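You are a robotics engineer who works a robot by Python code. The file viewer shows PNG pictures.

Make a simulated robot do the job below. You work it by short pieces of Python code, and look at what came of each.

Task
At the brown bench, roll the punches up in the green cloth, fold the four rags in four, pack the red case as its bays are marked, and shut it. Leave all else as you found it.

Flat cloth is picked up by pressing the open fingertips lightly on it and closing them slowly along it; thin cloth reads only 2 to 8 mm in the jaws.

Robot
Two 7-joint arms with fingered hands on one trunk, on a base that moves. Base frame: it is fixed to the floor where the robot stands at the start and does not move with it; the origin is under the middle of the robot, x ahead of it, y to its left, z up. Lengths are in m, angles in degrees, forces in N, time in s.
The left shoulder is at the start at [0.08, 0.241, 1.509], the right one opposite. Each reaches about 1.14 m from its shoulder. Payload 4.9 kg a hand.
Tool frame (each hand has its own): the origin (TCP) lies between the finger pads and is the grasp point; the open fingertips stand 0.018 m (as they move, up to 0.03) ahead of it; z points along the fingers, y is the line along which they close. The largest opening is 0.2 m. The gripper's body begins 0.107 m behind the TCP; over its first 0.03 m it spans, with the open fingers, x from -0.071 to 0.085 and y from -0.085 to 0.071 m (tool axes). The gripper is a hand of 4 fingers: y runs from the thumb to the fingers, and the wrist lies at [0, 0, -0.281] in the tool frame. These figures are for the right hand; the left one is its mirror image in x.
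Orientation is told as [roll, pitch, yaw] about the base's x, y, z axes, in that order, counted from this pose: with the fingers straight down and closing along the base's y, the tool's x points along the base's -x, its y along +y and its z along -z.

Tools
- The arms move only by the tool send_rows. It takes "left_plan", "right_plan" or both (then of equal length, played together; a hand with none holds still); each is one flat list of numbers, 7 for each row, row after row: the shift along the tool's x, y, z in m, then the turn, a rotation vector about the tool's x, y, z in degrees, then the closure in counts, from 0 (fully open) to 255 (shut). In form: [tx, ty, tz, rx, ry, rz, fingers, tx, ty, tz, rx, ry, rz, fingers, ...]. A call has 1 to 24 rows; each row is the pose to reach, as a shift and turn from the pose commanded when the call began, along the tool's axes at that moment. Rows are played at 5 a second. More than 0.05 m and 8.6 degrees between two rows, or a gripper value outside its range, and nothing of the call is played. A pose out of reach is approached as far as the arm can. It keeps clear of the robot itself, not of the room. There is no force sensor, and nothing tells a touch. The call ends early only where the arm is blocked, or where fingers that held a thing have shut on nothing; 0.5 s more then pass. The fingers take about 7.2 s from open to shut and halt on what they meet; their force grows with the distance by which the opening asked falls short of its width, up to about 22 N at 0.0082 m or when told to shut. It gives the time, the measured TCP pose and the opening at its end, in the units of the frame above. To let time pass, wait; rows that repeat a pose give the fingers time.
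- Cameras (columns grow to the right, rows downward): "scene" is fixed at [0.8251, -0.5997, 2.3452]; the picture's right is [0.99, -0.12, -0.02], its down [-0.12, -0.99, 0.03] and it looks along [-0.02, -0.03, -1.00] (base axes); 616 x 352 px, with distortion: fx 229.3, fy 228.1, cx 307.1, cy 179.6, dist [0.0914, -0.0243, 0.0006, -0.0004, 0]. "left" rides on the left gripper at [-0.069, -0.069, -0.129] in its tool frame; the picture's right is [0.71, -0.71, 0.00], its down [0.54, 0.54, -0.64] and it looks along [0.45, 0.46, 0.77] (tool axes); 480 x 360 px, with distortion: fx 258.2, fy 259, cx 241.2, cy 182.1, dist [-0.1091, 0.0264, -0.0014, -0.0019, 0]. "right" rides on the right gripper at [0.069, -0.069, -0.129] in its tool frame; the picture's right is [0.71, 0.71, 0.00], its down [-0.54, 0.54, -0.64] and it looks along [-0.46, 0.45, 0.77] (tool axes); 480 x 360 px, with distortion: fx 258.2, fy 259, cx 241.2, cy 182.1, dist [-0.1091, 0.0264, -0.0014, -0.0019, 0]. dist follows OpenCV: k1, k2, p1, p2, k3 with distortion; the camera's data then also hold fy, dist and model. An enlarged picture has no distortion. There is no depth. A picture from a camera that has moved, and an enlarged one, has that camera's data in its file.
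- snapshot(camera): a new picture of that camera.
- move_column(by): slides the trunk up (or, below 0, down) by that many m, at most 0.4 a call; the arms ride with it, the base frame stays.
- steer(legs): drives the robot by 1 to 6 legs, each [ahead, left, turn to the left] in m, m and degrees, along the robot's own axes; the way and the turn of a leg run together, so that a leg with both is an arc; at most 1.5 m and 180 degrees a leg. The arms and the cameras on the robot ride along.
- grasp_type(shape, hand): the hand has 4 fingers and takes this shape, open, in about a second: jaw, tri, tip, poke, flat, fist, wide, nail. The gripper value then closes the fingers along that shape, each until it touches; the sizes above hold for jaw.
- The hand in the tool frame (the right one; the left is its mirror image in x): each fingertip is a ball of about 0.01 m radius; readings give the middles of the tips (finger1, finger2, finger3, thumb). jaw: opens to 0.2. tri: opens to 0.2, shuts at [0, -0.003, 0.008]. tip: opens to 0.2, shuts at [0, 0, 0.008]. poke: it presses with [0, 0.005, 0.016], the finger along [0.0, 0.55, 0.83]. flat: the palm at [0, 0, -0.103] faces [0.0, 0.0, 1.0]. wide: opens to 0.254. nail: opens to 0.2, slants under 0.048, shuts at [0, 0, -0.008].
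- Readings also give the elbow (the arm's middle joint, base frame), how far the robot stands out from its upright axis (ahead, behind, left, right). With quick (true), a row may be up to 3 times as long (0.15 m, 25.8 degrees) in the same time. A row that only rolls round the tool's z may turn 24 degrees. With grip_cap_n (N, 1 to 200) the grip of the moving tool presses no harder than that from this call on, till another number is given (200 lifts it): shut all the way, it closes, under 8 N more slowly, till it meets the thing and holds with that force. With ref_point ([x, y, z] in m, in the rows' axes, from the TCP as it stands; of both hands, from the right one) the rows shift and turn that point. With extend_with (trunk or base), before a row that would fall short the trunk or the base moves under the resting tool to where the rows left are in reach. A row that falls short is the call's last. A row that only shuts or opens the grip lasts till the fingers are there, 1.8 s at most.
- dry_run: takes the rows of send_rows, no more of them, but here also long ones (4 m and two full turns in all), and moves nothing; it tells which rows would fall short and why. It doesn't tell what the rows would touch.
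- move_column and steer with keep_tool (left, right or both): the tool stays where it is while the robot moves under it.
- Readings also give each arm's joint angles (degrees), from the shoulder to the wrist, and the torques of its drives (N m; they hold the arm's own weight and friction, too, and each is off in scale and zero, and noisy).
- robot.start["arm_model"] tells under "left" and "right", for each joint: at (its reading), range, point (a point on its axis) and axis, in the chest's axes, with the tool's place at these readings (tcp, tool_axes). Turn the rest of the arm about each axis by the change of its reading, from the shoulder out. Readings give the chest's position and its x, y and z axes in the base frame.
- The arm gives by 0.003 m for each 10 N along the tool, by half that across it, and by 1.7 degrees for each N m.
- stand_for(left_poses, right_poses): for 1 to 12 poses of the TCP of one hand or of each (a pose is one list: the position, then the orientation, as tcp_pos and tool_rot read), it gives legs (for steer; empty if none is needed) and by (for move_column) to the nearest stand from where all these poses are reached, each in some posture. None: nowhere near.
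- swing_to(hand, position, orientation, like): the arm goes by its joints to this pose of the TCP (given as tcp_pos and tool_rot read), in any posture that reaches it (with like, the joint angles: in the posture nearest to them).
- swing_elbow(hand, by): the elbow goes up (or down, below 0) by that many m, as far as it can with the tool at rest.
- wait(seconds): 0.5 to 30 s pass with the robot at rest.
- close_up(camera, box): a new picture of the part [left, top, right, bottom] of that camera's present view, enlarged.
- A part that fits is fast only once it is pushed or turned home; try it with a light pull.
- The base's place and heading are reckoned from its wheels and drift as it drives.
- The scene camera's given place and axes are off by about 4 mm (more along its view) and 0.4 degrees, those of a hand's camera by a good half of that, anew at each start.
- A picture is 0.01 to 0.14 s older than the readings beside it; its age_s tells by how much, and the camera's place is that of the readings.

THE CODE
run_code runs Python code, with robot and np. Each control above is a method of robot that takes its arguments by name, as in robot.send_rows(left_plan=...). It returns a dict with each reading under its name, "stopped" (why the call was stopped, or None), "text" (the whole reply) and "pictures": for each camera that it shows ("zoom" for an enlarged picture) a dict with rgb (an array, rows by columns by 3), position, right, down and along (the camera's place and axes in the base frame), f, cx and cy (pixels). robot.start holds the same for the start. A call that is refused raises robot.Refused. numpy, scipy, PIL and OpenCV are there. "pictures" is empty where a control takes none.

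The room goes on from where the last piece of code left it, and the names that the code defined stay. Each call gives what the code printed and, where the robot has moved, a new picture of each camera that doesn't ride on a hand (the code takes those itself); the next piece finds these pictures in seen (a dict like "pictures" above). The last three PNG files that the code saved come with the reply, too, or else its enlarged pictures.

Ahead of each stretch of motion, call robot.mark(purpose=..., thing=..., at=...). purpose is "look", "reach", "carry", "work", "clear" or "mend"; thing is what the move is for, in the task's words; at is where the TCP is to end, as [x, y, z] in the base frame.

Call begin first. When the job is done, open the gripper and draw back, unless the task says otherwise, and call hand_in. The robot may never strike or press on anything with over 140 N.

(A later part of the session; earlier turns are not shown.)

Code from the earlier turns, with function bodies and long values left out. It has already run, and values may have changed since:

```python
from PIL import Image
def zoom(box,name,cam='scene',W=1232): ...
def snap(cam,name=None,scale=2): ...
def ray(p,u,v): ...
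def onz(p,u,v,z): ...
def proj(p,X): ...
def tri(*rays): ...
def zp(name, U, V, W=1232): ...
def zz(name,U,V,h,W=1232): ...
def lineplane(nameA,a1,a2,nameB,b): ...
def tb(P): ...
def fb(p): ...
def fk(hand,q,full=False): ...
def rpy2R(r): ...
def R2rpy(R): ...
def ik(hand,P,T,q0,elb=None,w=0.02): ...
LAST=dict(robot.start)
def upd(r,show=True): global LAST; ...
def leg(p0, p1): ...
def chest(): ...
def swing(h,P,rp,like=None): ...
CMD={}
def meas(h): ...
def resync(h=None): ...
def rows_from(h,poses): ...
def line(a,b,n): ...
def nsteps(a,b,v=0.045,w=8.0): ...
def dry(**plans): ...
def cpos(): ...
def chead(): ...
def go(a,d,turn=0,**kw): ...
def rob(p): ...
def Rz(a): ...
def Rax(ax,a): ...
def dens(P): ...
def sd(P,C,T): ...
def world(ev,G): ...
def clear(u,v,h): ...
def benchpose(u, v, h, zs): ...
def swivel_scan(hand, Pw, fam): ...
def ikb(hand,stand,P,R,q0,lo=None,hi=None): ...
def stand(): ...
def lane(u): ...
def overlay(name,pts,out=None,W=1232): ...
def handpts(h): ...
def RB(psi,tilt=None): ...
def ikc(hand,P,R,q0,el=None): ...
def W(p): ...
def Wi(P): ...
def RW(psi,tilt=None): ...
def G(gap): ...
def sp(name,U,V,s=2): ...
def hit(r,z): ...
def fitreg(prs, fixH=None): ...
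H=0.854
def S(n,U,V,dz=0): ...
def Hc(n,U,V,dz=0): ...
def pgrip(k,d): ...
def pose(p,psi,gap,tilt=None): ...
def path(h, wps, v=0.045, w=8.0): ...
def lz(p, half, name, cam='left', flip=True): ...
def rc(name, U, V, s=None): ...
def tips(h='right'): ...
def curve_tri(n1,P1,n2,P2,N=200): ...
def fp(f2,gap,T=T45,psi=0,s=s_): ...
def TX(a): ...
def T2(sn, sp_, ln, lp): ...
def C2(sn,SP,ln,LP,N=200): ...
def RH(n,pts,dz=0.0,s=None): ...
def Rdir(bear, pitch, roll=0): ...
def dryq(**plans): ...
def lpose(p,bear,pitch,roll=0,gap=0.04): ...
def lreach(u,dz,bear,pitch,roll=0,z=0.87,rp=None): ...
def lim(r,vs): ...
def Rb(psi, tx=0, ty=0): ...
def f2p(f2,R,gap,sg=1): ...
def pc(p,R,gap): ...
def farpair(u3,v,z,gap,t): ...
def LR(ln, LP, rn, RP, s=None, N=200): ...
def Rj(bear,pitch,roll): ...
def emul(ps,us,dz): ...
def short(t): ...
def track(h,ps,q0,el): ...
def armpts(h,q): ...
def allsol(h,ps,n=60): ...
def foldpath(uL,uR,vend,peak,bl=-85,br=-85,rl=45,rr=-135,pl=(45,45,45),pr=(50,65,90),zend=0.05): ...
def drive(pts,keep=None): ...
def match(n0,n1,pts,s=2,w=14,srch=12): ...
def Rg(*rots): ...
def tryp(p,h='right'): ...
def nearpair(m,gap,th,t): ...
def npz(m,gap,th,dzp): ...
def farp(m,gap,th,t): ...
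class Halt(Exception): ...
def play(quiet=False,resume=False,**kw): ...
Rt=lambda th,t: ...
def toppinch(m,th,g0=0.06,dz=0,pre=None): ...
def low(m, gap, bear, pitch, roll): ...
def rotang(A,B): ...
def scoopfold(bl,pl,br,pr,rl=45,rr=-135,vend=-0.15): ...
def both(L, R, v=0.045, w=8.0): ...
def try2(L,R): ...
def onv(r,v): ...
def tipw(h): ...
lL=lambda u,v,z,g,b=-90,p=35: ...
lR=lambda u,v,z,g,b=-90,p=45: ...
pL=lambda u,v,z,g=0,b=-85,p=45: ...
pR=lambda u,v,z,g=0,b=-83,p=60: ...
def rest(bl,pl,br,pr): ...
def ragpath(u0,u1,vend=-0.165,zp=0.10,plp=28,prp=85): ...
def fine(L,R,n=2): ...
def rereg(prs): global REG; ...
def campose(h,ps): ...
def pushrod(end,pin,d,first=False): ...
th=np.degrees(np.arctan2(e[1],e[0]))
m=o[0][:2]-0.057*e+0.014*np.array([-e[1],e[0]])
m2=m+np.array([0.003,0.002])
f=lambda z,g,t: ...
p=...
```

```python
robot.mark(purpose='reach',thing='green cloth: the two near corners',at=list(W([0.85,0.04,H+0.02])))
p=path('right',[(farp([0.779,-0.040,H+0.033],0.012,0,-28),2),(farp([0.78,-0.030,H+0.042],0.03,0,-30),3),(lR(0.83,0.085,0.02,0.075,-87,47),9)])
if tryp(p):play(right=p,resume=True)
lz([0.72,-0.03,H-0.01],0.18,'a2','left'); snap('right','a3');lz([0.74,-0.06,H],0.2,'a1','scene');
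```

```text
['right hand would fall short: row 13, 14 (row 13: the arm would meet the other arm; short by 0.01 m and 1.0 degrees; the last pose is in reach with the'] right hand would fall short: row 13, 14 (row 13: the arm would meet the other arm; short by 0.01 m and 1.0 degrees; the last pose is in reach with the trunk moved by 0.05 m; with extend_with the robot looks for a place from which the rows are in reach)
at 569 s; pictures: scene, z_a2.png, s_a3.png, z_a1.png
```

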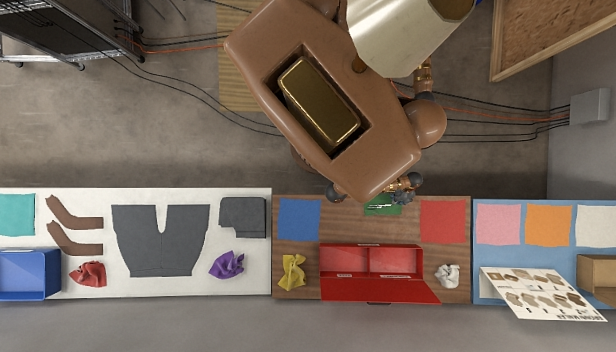

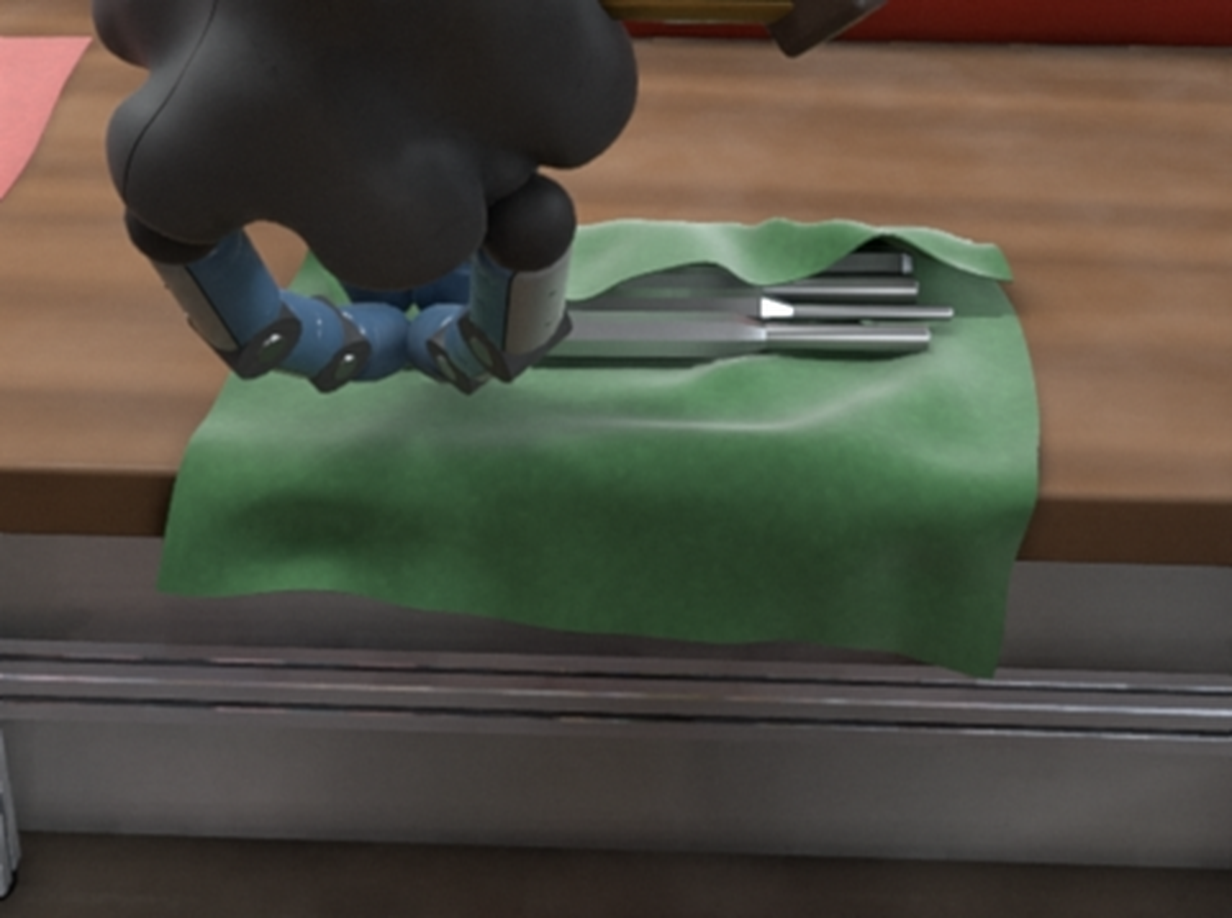

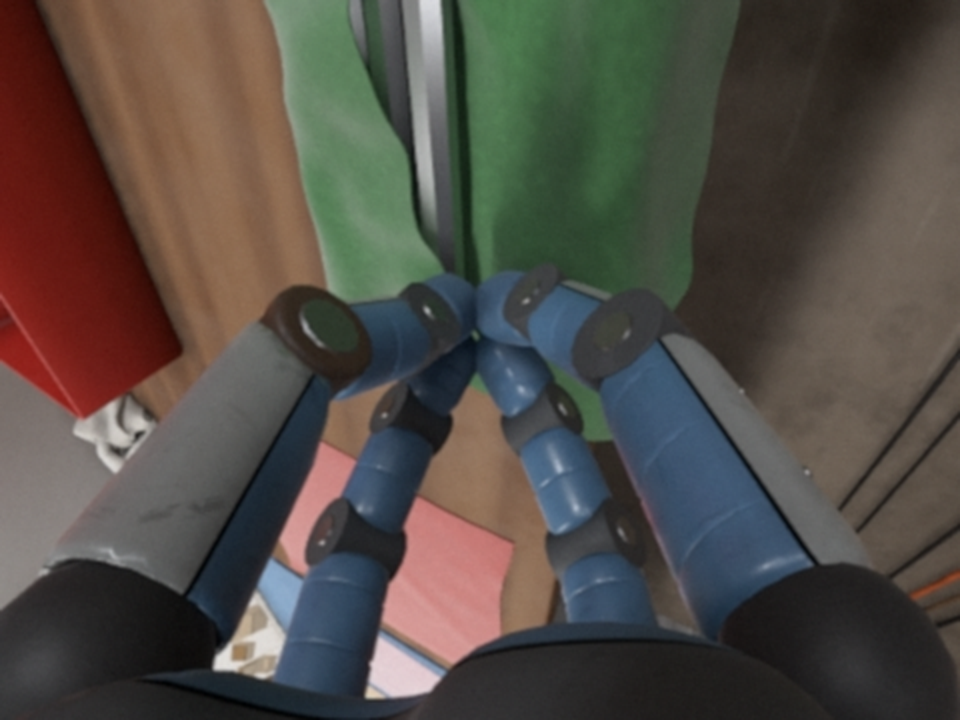

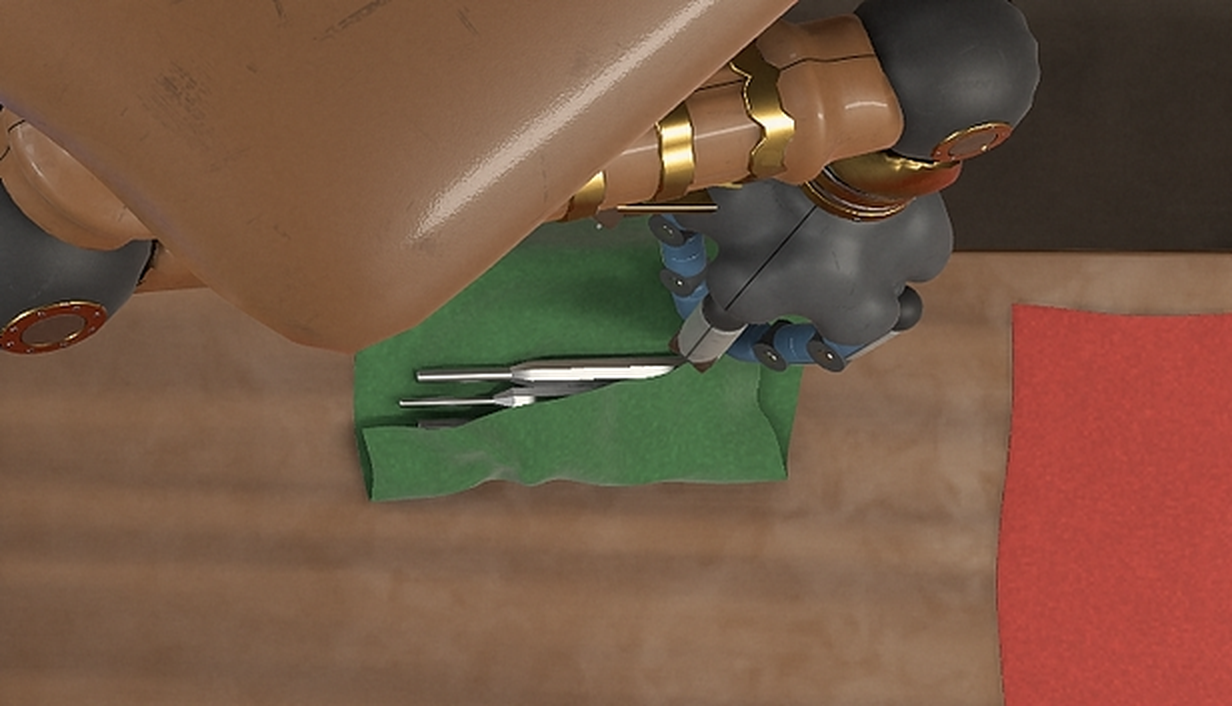

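```python
for q,vs in(((993,678),(0.008,0.018,0.028)),((900,652),(0.012,0.022)),((158,590),(0.026,)),((260,592),(0.022,))):
    for v in vs:print(q,onv(zp('a2',*q),v).round(4))
def plan():
    L=[lL(0.60,0.22,0.06,0.13,-88,45),lL(0.59,0.10,-0.05,0.12,-90,25),lL(0.585,0.06,-0.075,0.115,-90,22),lL(0.585,0.004,-0.075,0.115,-90,22),lL(0.61,0.048,0.0,0.03,-90,30),pL(0.615,-0.02,0.085,0,-88,33),pL(0.615,-0.07,0.11,0,-88,33),pL(0.615,-0.13,0.085,0,-88,40),pL(0.615,-0.16,0.05,0,-88,47)]
    R=[farp([0.78,-0.030,H+0.042],0.03,0,-30),lR(0.85,0.06,0.0,0.10,-87,47),lR(0.86,0.06,-0.046,0.135,-88,45),lR(0.86,0.014,-0.046,0.135,-90,45),lR(0.825,0.025,0.0,0.03,-90,47),pR(0.82,-0.025,0.07,0,-85,65),pR(0.82,-0.07,0.09,0,-85,80),pR(0.82,-0.12,0.07,0,-85,90),pR(0.82,-0.145,0.035,0,-87,100)]
    return L,R
L,R=plan();Lf,Rf=fine([CMD['left']]+L,[CMD['right']]+R);print(short(dryq(left=Lf[1:],right=Rf[1:])))
```

```text
(993, 678) [ 0.6094  0.008  -0.06  ]
(993, 678) [ 0.6115  0.018  -0.0513]
(993, 678) [ 0.6137  0.028  -0.0426]
(900, 652) [ 0.6369  0.012  -0.0482]
(900, 652) [ 0.6385  0.022  -0.0396]
(158, 590) [ 0.8416  0.026  -0.0219]
(260, 592) [ 0.8146  0.022  -0.0249]
['every row is in reach']
at 569 s; pictures: scene
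```

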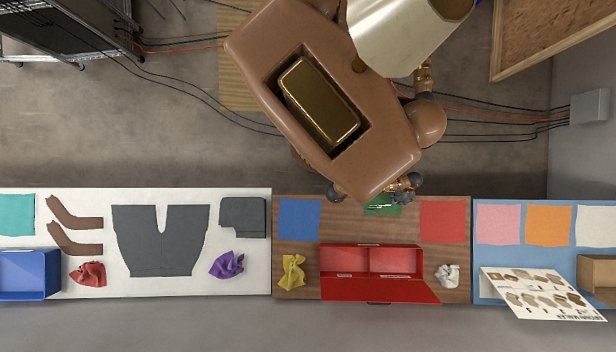

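```python
L,R=both([pL(0.67,0.29,0.17,0.13,-88,56),lL(0.60,0.20,0.03,0.12,-89,40),lL(0.595,0.065,-0.066,0.105,-90,24)],
         [(farp([0.78,-0.030,H+0.042],0.028,0,-30),5),lR(0.83,0.04,0.03,0.07,-87,52),(lR(0.855,0.06,-0.038,0.115,-89,45),8)])
if try2(L,R):play(left=L,right=R,resume=True)
snap('left','l1');snap('right','r1');lz([0.74,-0.06,H],0.2,'a1','scene');print(tipw('left'),tipw('right'))
```

```text
left t 572.7 tcp [0.5959 0.0547 0.8314] err [0.9 0.2 0.1] gap 0.1065 q [-37.3, 48.9, -120.5, 73.1, 66.2, 10.1, -58.8]
right t 572.7 tcp [0.8556 0.0331 0.8556] err [0.2 1.  0.4] gap 0.1143 q [-16.9, -35.9, 38.0, 114.8, -20.7, -102.5, -24.9]
[[ 0.5509  0.0657 -0.0655]
 [ 0.5515  0.0299  0.0144]
 [ 0.6397  0.0297  0.0144]
 [ 0.64    0.0653 -0.0666]] [[ 0.8088  0.0597 -0.0375]
 [ 0.9014  0.0613 -0.037 ]
 [ 0.9039 -0.0047  0.0293]
 [ 0.8083 -0.0069  0.0292]]
at 573 s; pictures: scene, s_l1.png, s_r1.png, z_a1.png
```

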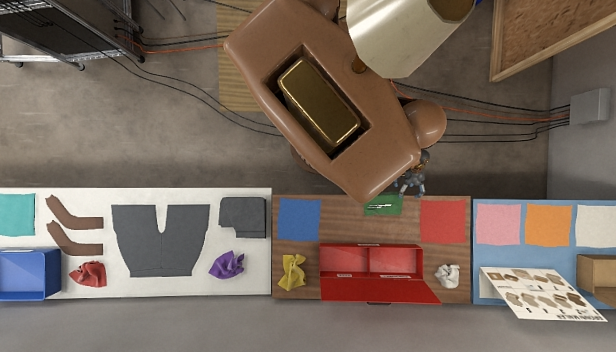

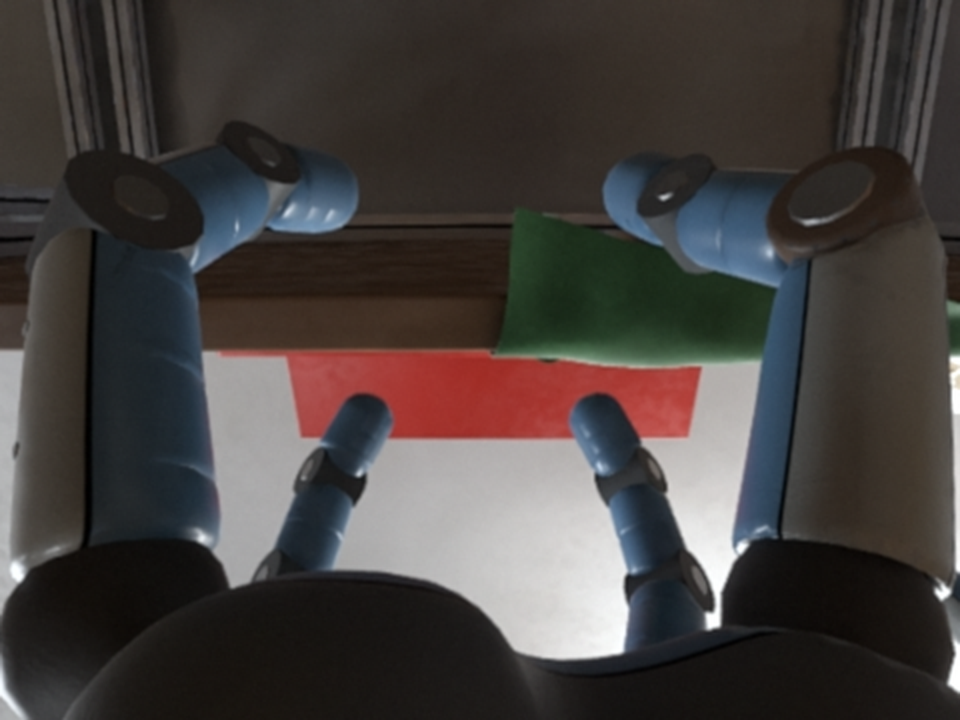

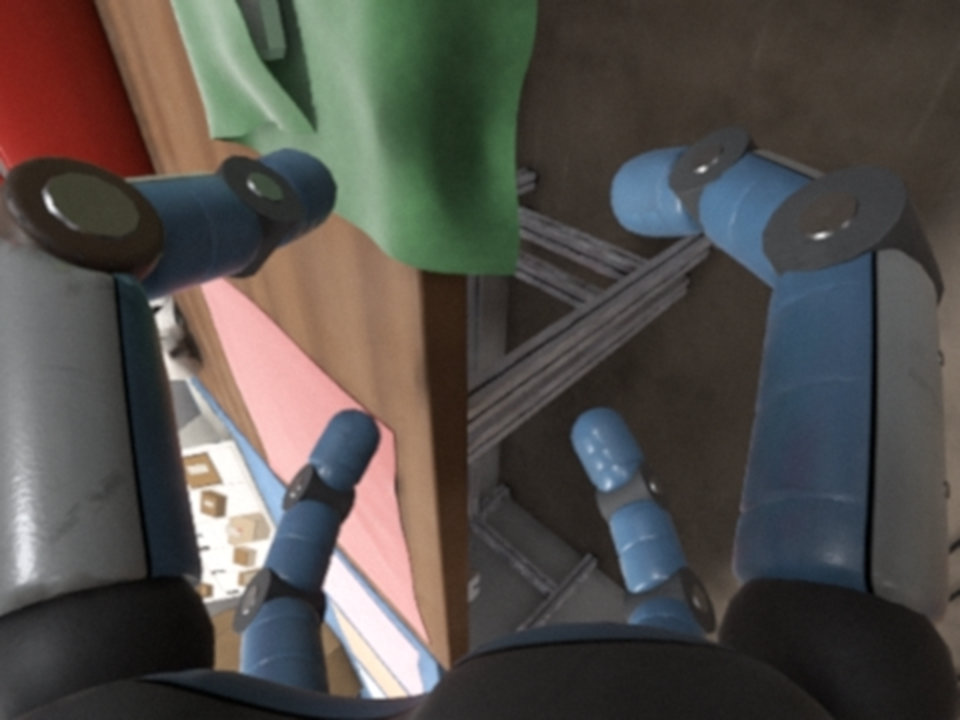

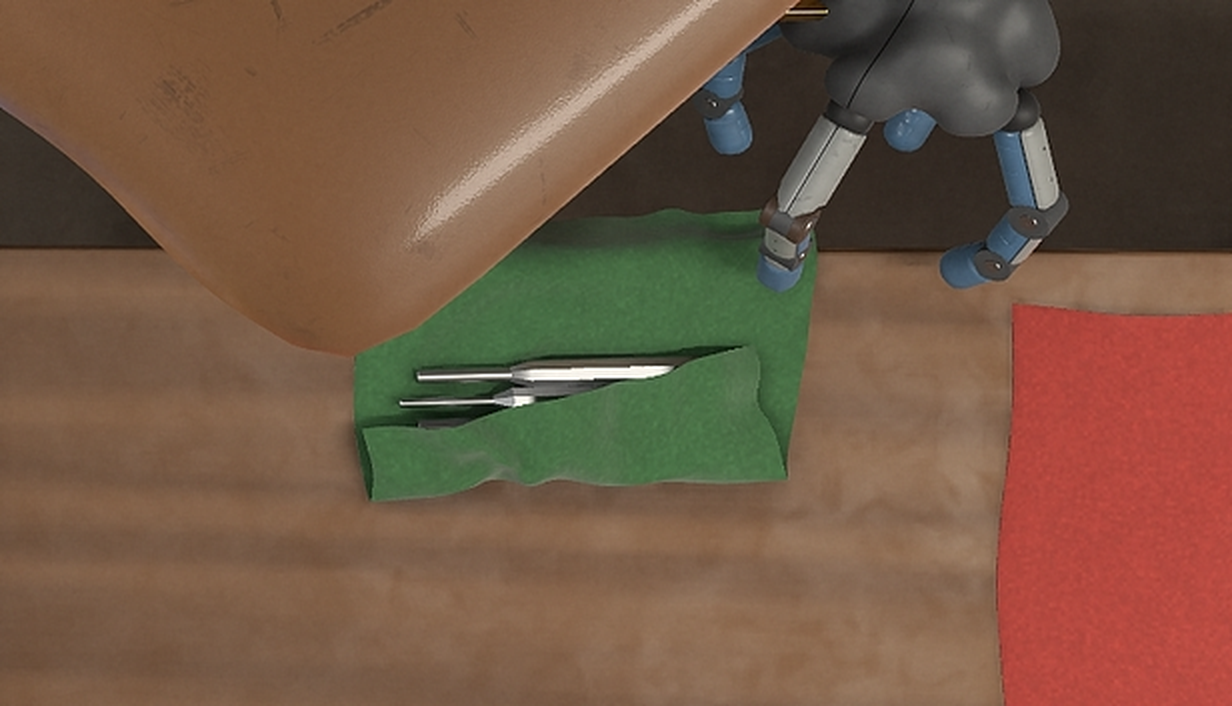

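```python
X,e=tri(sp('l1',516,207,2),zp('a2',993,678));print(Wi(X)-[0,0,H],e)
X,e=tri(rc('r1',514,274,2),zp('a2',158,590));print(Wi(X)-[0,0,H],e)
for q,v in(((620,238),0.018),((400,297),0.004),((400,349),0.004)):print(onv(sp('l1',*q,2),v).round(4))
print(Wi(hit(rc('r1',424,400,2),H)),Wi(hit(rc('r1',468,400,2),H-0.026)))
LR('a2',[(158,590),(210,597),(330,590),(420,608)],'r1',[(519,200),(518,120)],s=2)
```

```text
[ 0.6086  0.0045 -0.063 ] [1.8461252036944854e-05, 1.8461252037517184e-05]
[ 0.8416  0.0265 -0.021 ] [0.0004760014728444782, 0.00047600147284441394]
[ 0.6466  0.018  -0.0519]
[ 0.5619  0.004  -0.0278]
[ 0.561   0.004  -0.0061]
[ 0.9045 -0.0006  0.854 ] [ 0.9232 -0.0016  0.828 ]
(519, 200) [ 0.8197  0.0214 -0.0266] 0.0 [243. 595.]
(518, 120) [ 0.7949  0.0217 -0.0239] 0.0001 [331. 590.]
at 573 s; pictures: none, as the robot has not moved
```

```python
hf=lambda g:(g/2+0.0095)/np.sqrt(2)
sL=lambda ui,v,z,g,p,b=-90:lL(ui-hf(g),v,z,g,b,p)   # ui: inner lower tip
sR=lambda ui,v,z,g,p,b=-90:lR(ui+hf(g),v,z,g,b,p)
L,R=both([(sL(0.632,0.035,-0.073,0.106,16),2),(sL(0.632,-0.012,-0.072,0.106,16),3),(sL(0.632,-0.008,-0.060,0.104,16),2),(sL(0.631,0.014,-0.051,0.094,17),3),(sL(0.630,0.032,-0.034,0.08,20),3)],
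         [sR(0.816,0.04,-0.041,0.118,45),sR(0.816,0.012,-0.041,0.118,45),sR(0.816,0.0135,-0.03,0.112,45),sR(0.816,0.018,-0.015,0.097,45),sR(0.816,0.021,-0.004,0.08,45)])
if try2(L,R):play(left=L,right=R,resume=True,grip_cap_n=14)
snap('left','l1');snap('right','r1');print(tipw('left'),tipw('right'))
```

```text
left t 575.8 tcp [0.5952 0.0273 0.8563] err [ 0.1 -0.3  0.7] gap 0.0792 q [-40.3, 49.2, -119.1, 71.8, 66.2, 14.2, -57.1]
right t 575.8 tcp [0.8507 0.0019 0.8805] err [-0.3  0.   0.1] gap 0.0801 q [-16.1, -38.1, 41.3, 117.5, -18.5, -103.1, -27.5]
[[ 0.5633  0.0315 -0.0303]
 [ 0.5632  0.01    0.0308]
 [ 0.6267  0.01    0.0307]
 [ 0.6298  0.0331 -0.0326]] [[ 0.8151  0.0207 -0.0041]
 [ 0.8846  0.0205 -0.004 ]
 [ 0.8859 -0.0287  0.0456]
 [ 0.8155 -0.0287  0.0461]]
at 576 s; pictures: scene, s_l1.png, s_r1.png
```

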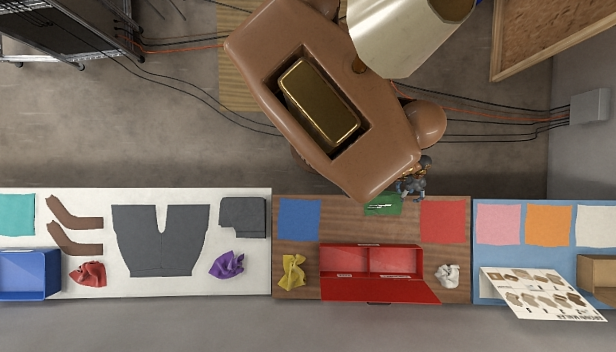

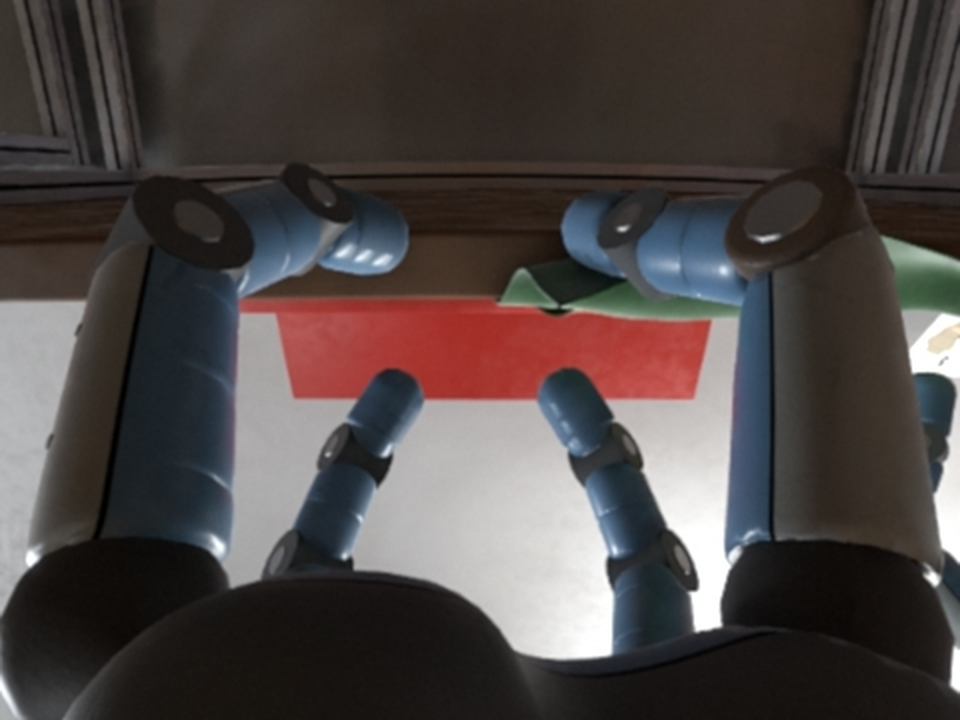

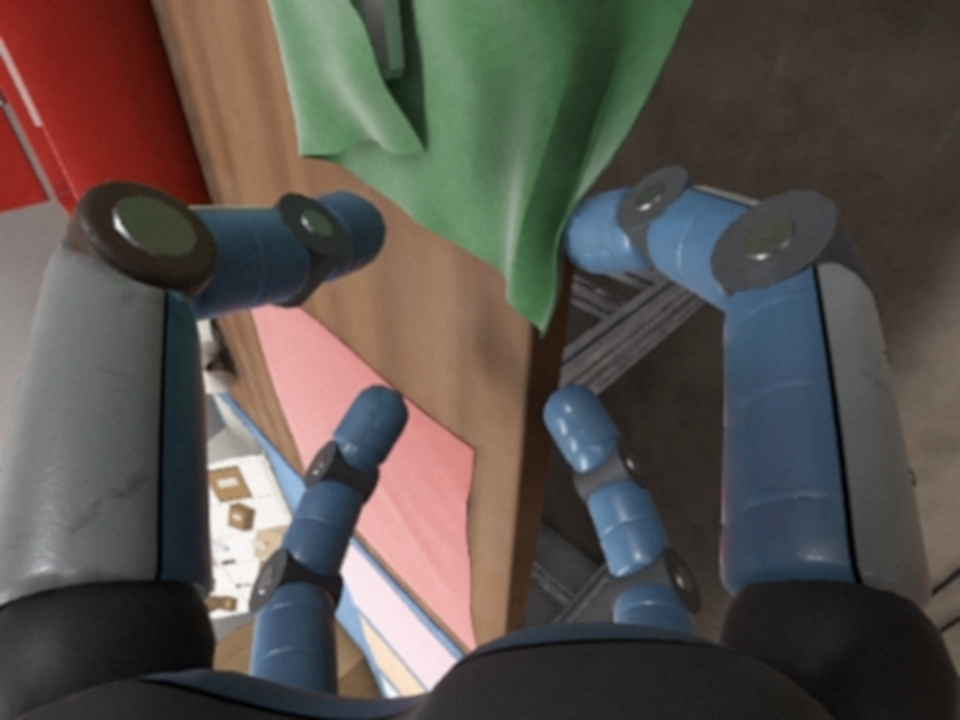

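```python
L,R=both([(sL(0.632,0.038,-0.014,0.055,24),5),(sL(0.634,0.034,0.002,0.025,29),5),(sL(0.635,0.030,0.006,0.0,32),6)],
         [sR(0.817,0.018,0.004,0.055,45),sR(0.819,0.014,0.010,0.025,46),sR(0.821,0.011,0.0125,0.0,48)])
if try2(L,R):play(left=L,right=R,resume=True,grip_cap_n=12)
snap('left','l1');snap('right','r1');print(tipw('left'),tipw('right'))
```

```text
left t 580.4 tcp [0.6282 0.0335 0.8698] err [-0.1  0.2 -0.1] gap 0.0 q [-35.5, 46.2, -106.5, 77.4, 64.1, -11.8, -63.3]
right t 580.4 tcp [0.8272 0.0116 0.8773] err [-0.4  0.3  0.4] gap 0.0111 q [-12.8, -40.3, 38.1, 120.4, -16.2, -102.3, -26.1]
[[0.622  0.0261 0.0036]
 [0.6222 0.0183 0.0153]
 [0.6361 0.0188 0.0143]
 [0.6348 0.0274 0.004 ]] [[0.8205 0.0132 0.013 ]
 [0.8347 0.0139 0.0144]
 [0.834  0.0024 0.0249]
 [0.8201 0.002  0.0242]]
at 581 s; pictures: scene, s_l1.png, s_r1.png
```

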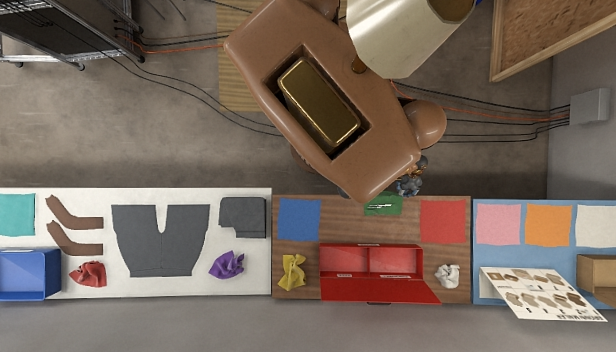

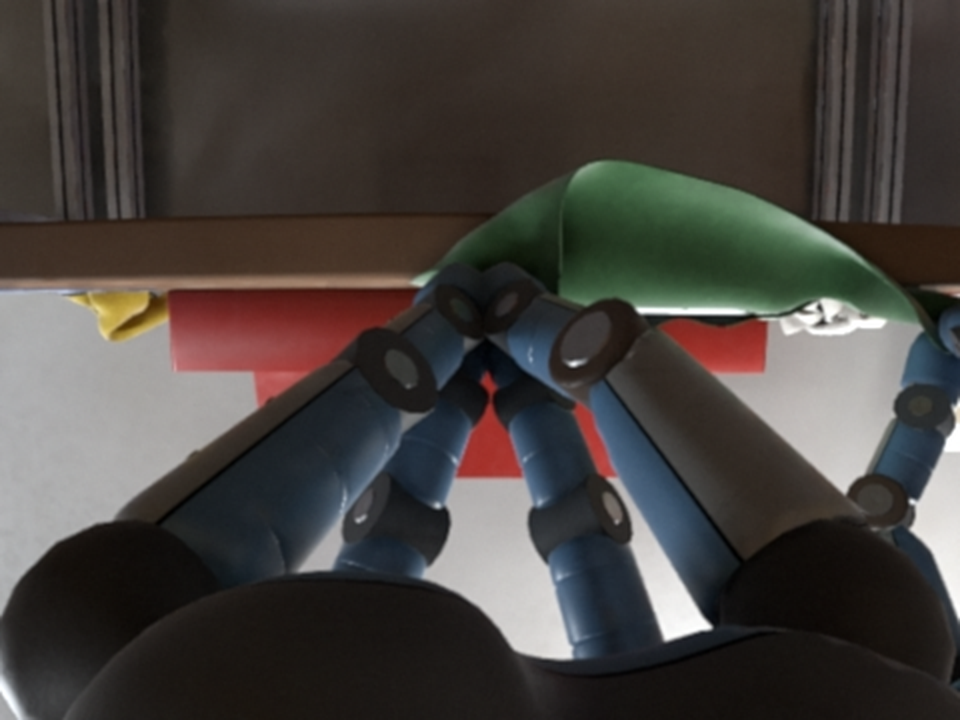

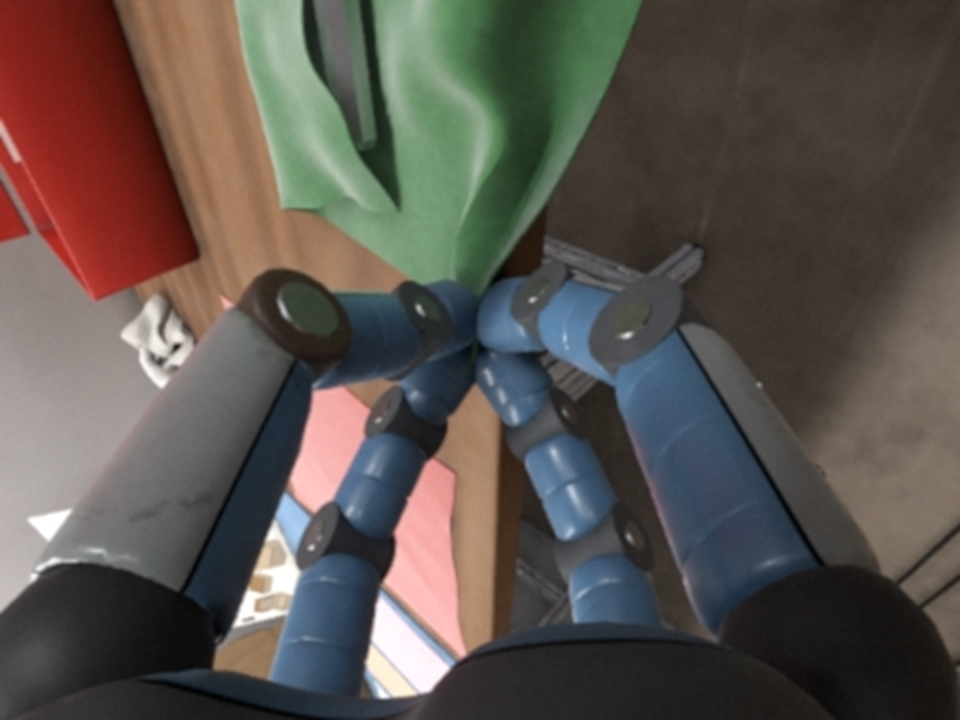

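```python
z=robot.close_up(camera='left',box=[170,65,370,215])['pictures']['zoom'];im=z['rgb'][::-1,::-1].astype(float)
Image.fromarray(np.clip(im*1.9,0,255).astype(np.uint8)).resize((1232,924),Image.LANCZOS).save('z_l2.png')
lz([0.70,-0.03,H],0.2,'a1','scene');
```

```text
at 584 s; pictures: z_l2.png, z_a1.png
```

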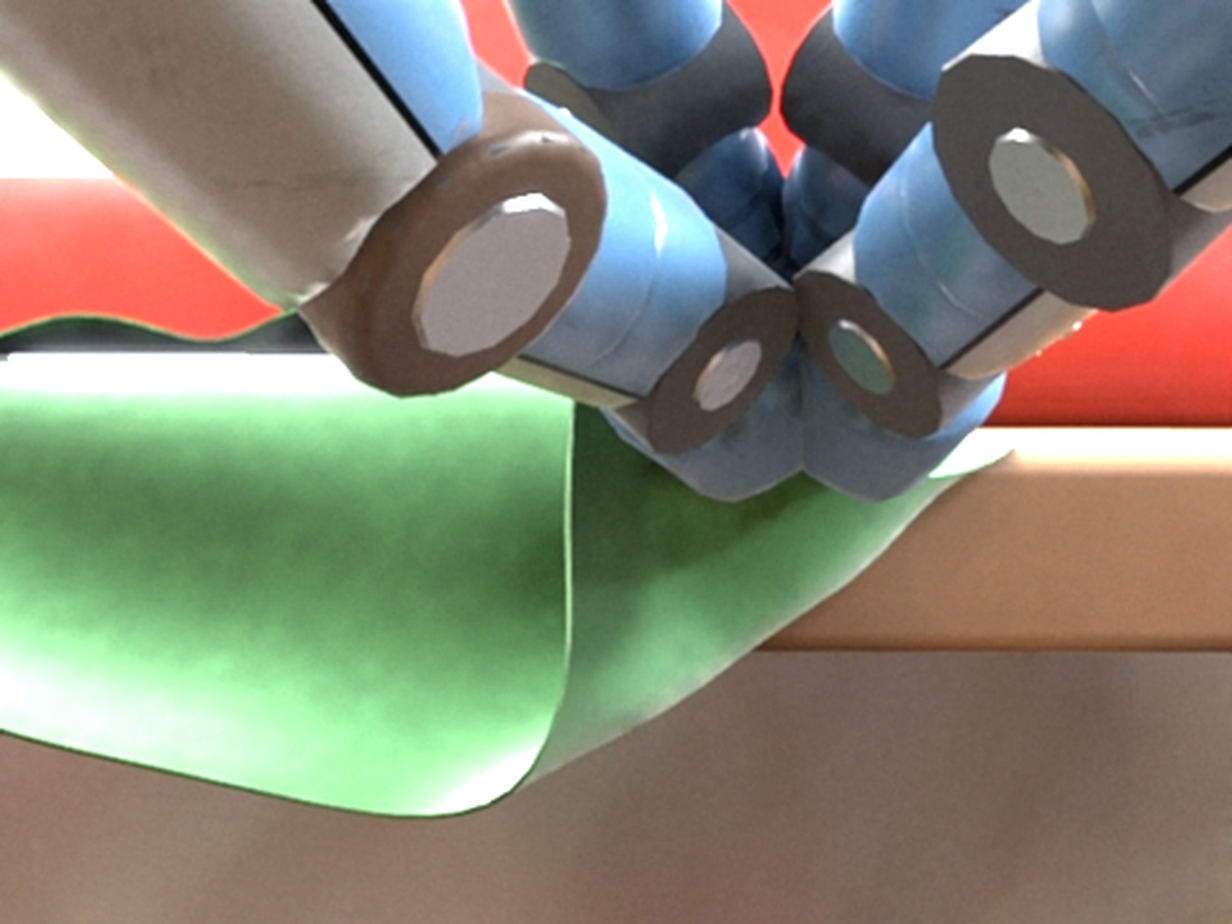

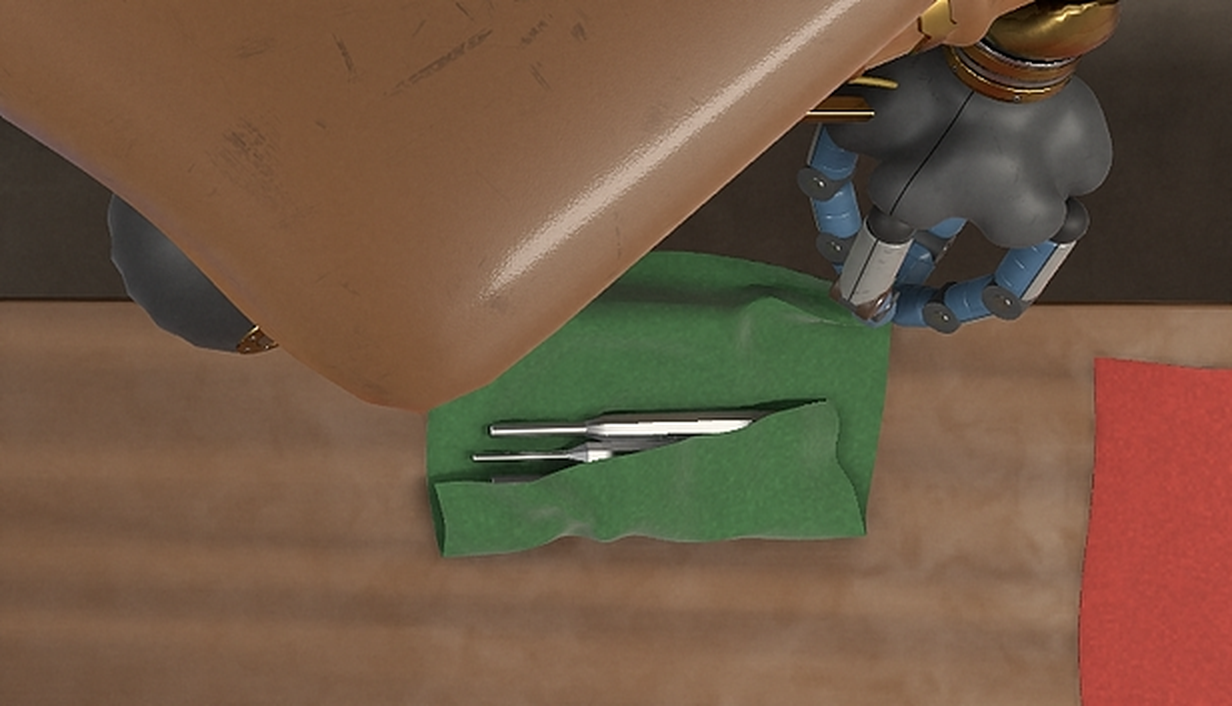

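```python
robot.mark(purpose='mend',thing='green cloth: near -u corner',at=list(W([0.64,0.04,H-0.01])))
p=path('left',[(sL(0.640,0.045,-0.005,0.03,30),5),(sL(0.66,0.07,-0.035,0.075,27),9)])
if tryp(p,'left'):play(left=p,resume=True)
snap('left','l1');snap('right','r1');print(tipw('left'))
```

```text
left t 587.3 tcp [0.6272 0.0627 0.8528] err [0.5 0.6 0.6] gap 0.0759 q [-36.4, 53.4, -120.9, 76.0, 72.5, 6.5, -61.6]
[[ 0.5949  0.0706 -0.0339]
 [ 0.5943  0.0406  0.0248]
 [ 0.66    0.0404  0.0253]
 [ 0.6602  0.0702 -0.0343]]
at 587 s; pictures: scene, s_l1.png, s_r1.png
```

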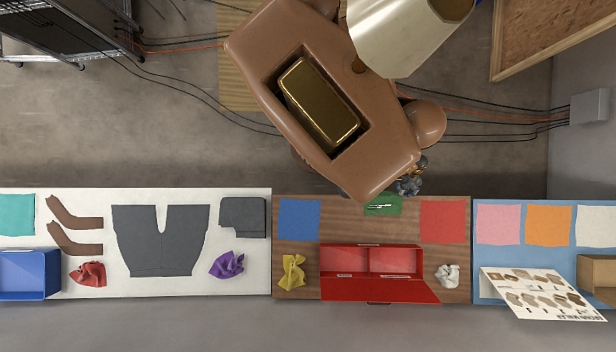

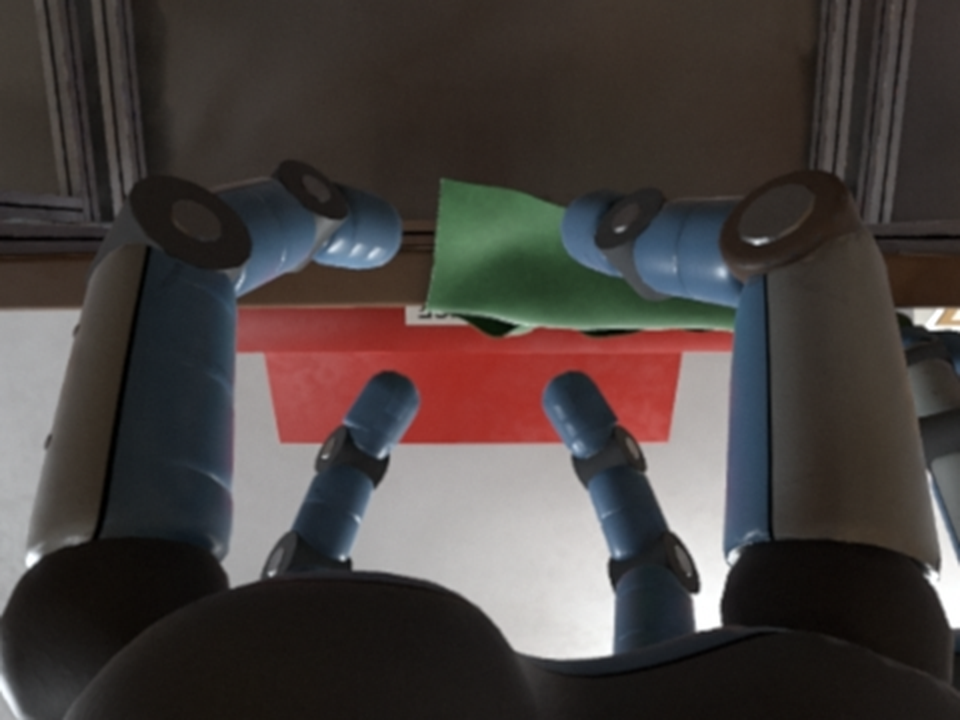

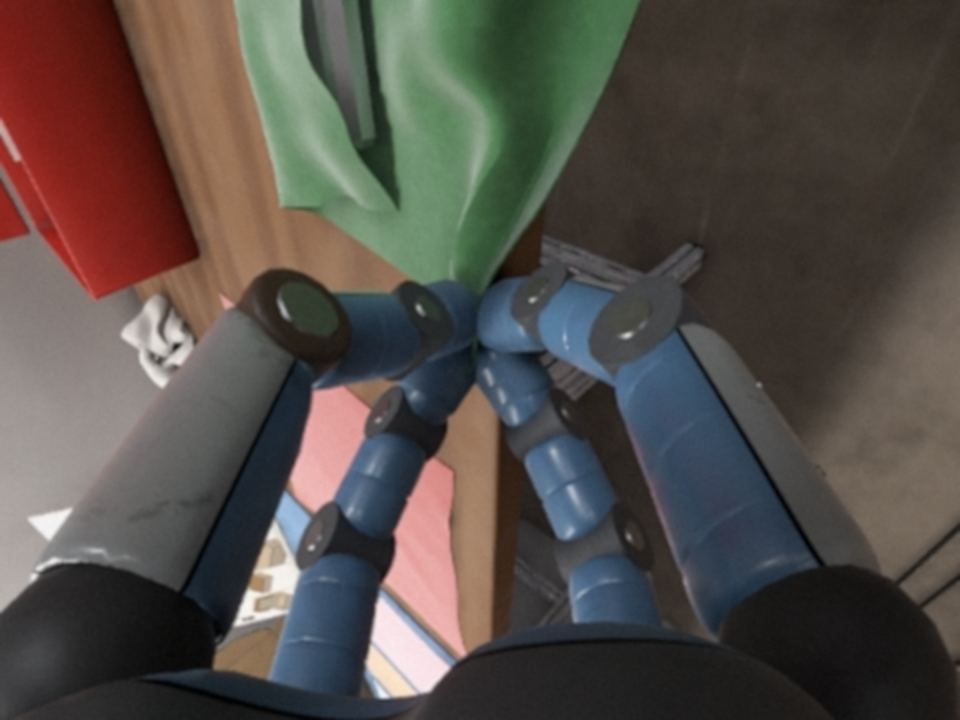

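```python
for v in(0.01,0.02):print(onv(sp('l1',442,178,2),v).round(4),onv(sp('l1',545,200,2),v).round(4))
p=path('left',[(lL(0.658,0.055,-0.069,0.10,-90,19),5),(lL(0.658,0.002,-0.069,0.10,-90,18),4),(lL(0.657,0.004,-0.055,0.098,-90,18),2),(lL(0.654,0.016,-0.040,0.086,-90,20),3),(lL(0.649,0.026,-0.020,0.068,-90,24),4),(lL(0.644,0.028,-0.004,0.048,-90,28),4)])
if tryp(p,'left'):play(left=p,resume=True)
snap('left','l1');snap('right','r1');print(tipw('left'))
```

```text
[ 0.6111  0.01   -0.0553] [ 0.6519  0.01   -0.0469]
[ 0.6119  0.02   -0.0541] [ 0.6507  0.02   -0.046 ]
left t 592.2 tcp [0.6443 0.0246 0.8752] err [0.4 0.7 0.5] gap 0.045 q [-41.2, 55.0, -116.4, 73.5, 68.1, 3.1, -54.2]
[[0.6307 0.0298 0.008 ]
 [0.6307 0.0164 0.0325]
 [0.6579 0.0162 0.0328]
 [0.6621 0.0298 0.0041]]
at 593 s; pictures: scene, s_l1.png, s_r1.png
```

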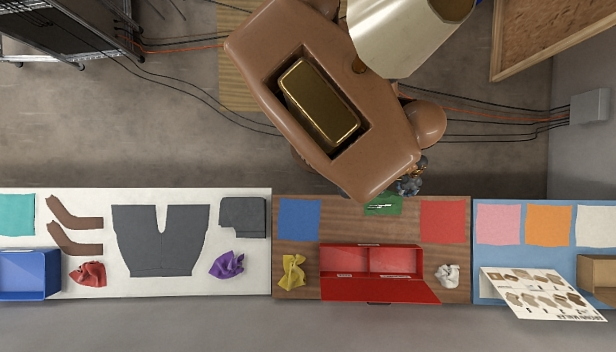

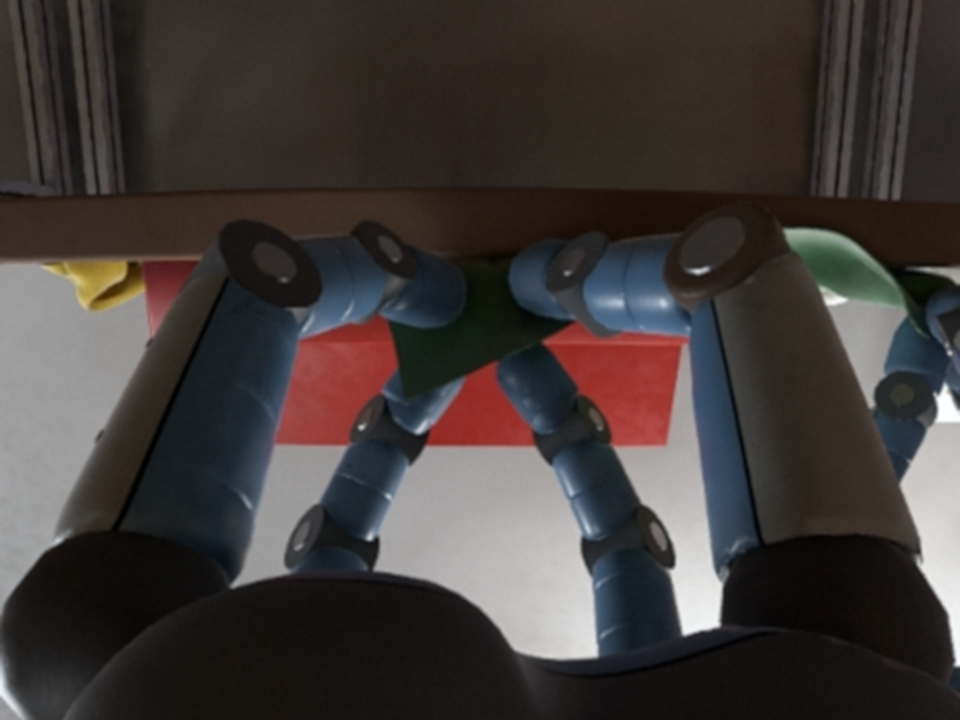

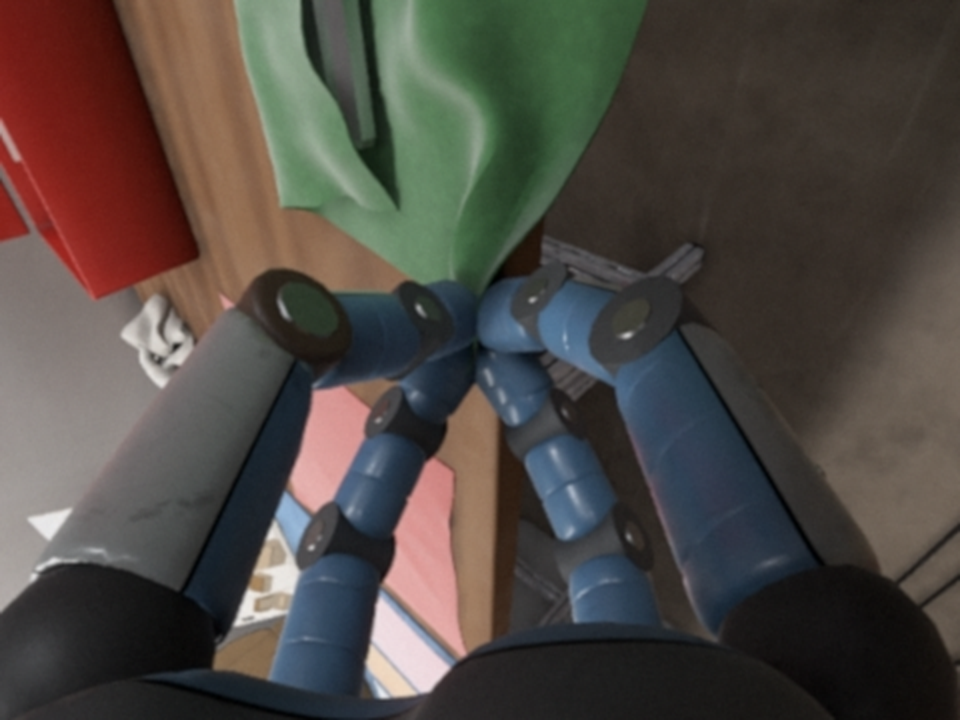

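```python
p=path('left',[(lL(0.641,0.028,0.002,0.025,-90,30),4),(lL(0.639,0.028,0.006,0.0,-89,32),6)])
if tryp(p,'left'):play(left=p,resume=True,grip_cap_n=14)
robot.mark(purpose='work',thing='green cloth: roll the near flap over the punches',at=list(W([0.825,-0.135,H+0.044])))
if LAST['left_finger_gap']>0.005:
    L,R=both([(pL(0.630,0.008,0.058,0,-88,33),3),(pL(0.622,-0.035,0.092,0,-88,33),3),(pL(0.620,-0.068,0.106,0,-88,33),4)],
         [pR(0.827,-0.008,0.047,0,-86,60),pR(0.826,-0.04,0.07,0,-85,73),pR(0.824,-0.062,0.080,0,-85,82)])
    if try2(L,R):play(left=L,right=R)
snap('left','l1');snap('right','r1');lz([0.72,-0.08,H],0.2,'a1','scene');
```

```text
left t 595.7 tcp [0.6387 0.0315 0.8701] err [-0.2  0.3  0.2] gap 0.0249 q [-36.7, 47.9, -107.6, 76.4, 60.0, -10.1, -56.6]
left t 598.9 tcp [ 0.6198 -0.0614  0.9645] err [ 0.  -0.1  0.1] gap 0.018 q [-46.9, 45.1, -89.3, 80.2, 45.7, -26.5, -45.4]
right t 598.9 tcp [ 0.8239 -0.0607  0.9417] err [ 0.   0.1 -0.2] gap 0.0111 q [-9.2, -45.2, 69.6, 122.2, 34.2, -98.2, -54.1]
at 599 s; pictures: scene, s_l1.png, s_r1.png, z_a1.png
```

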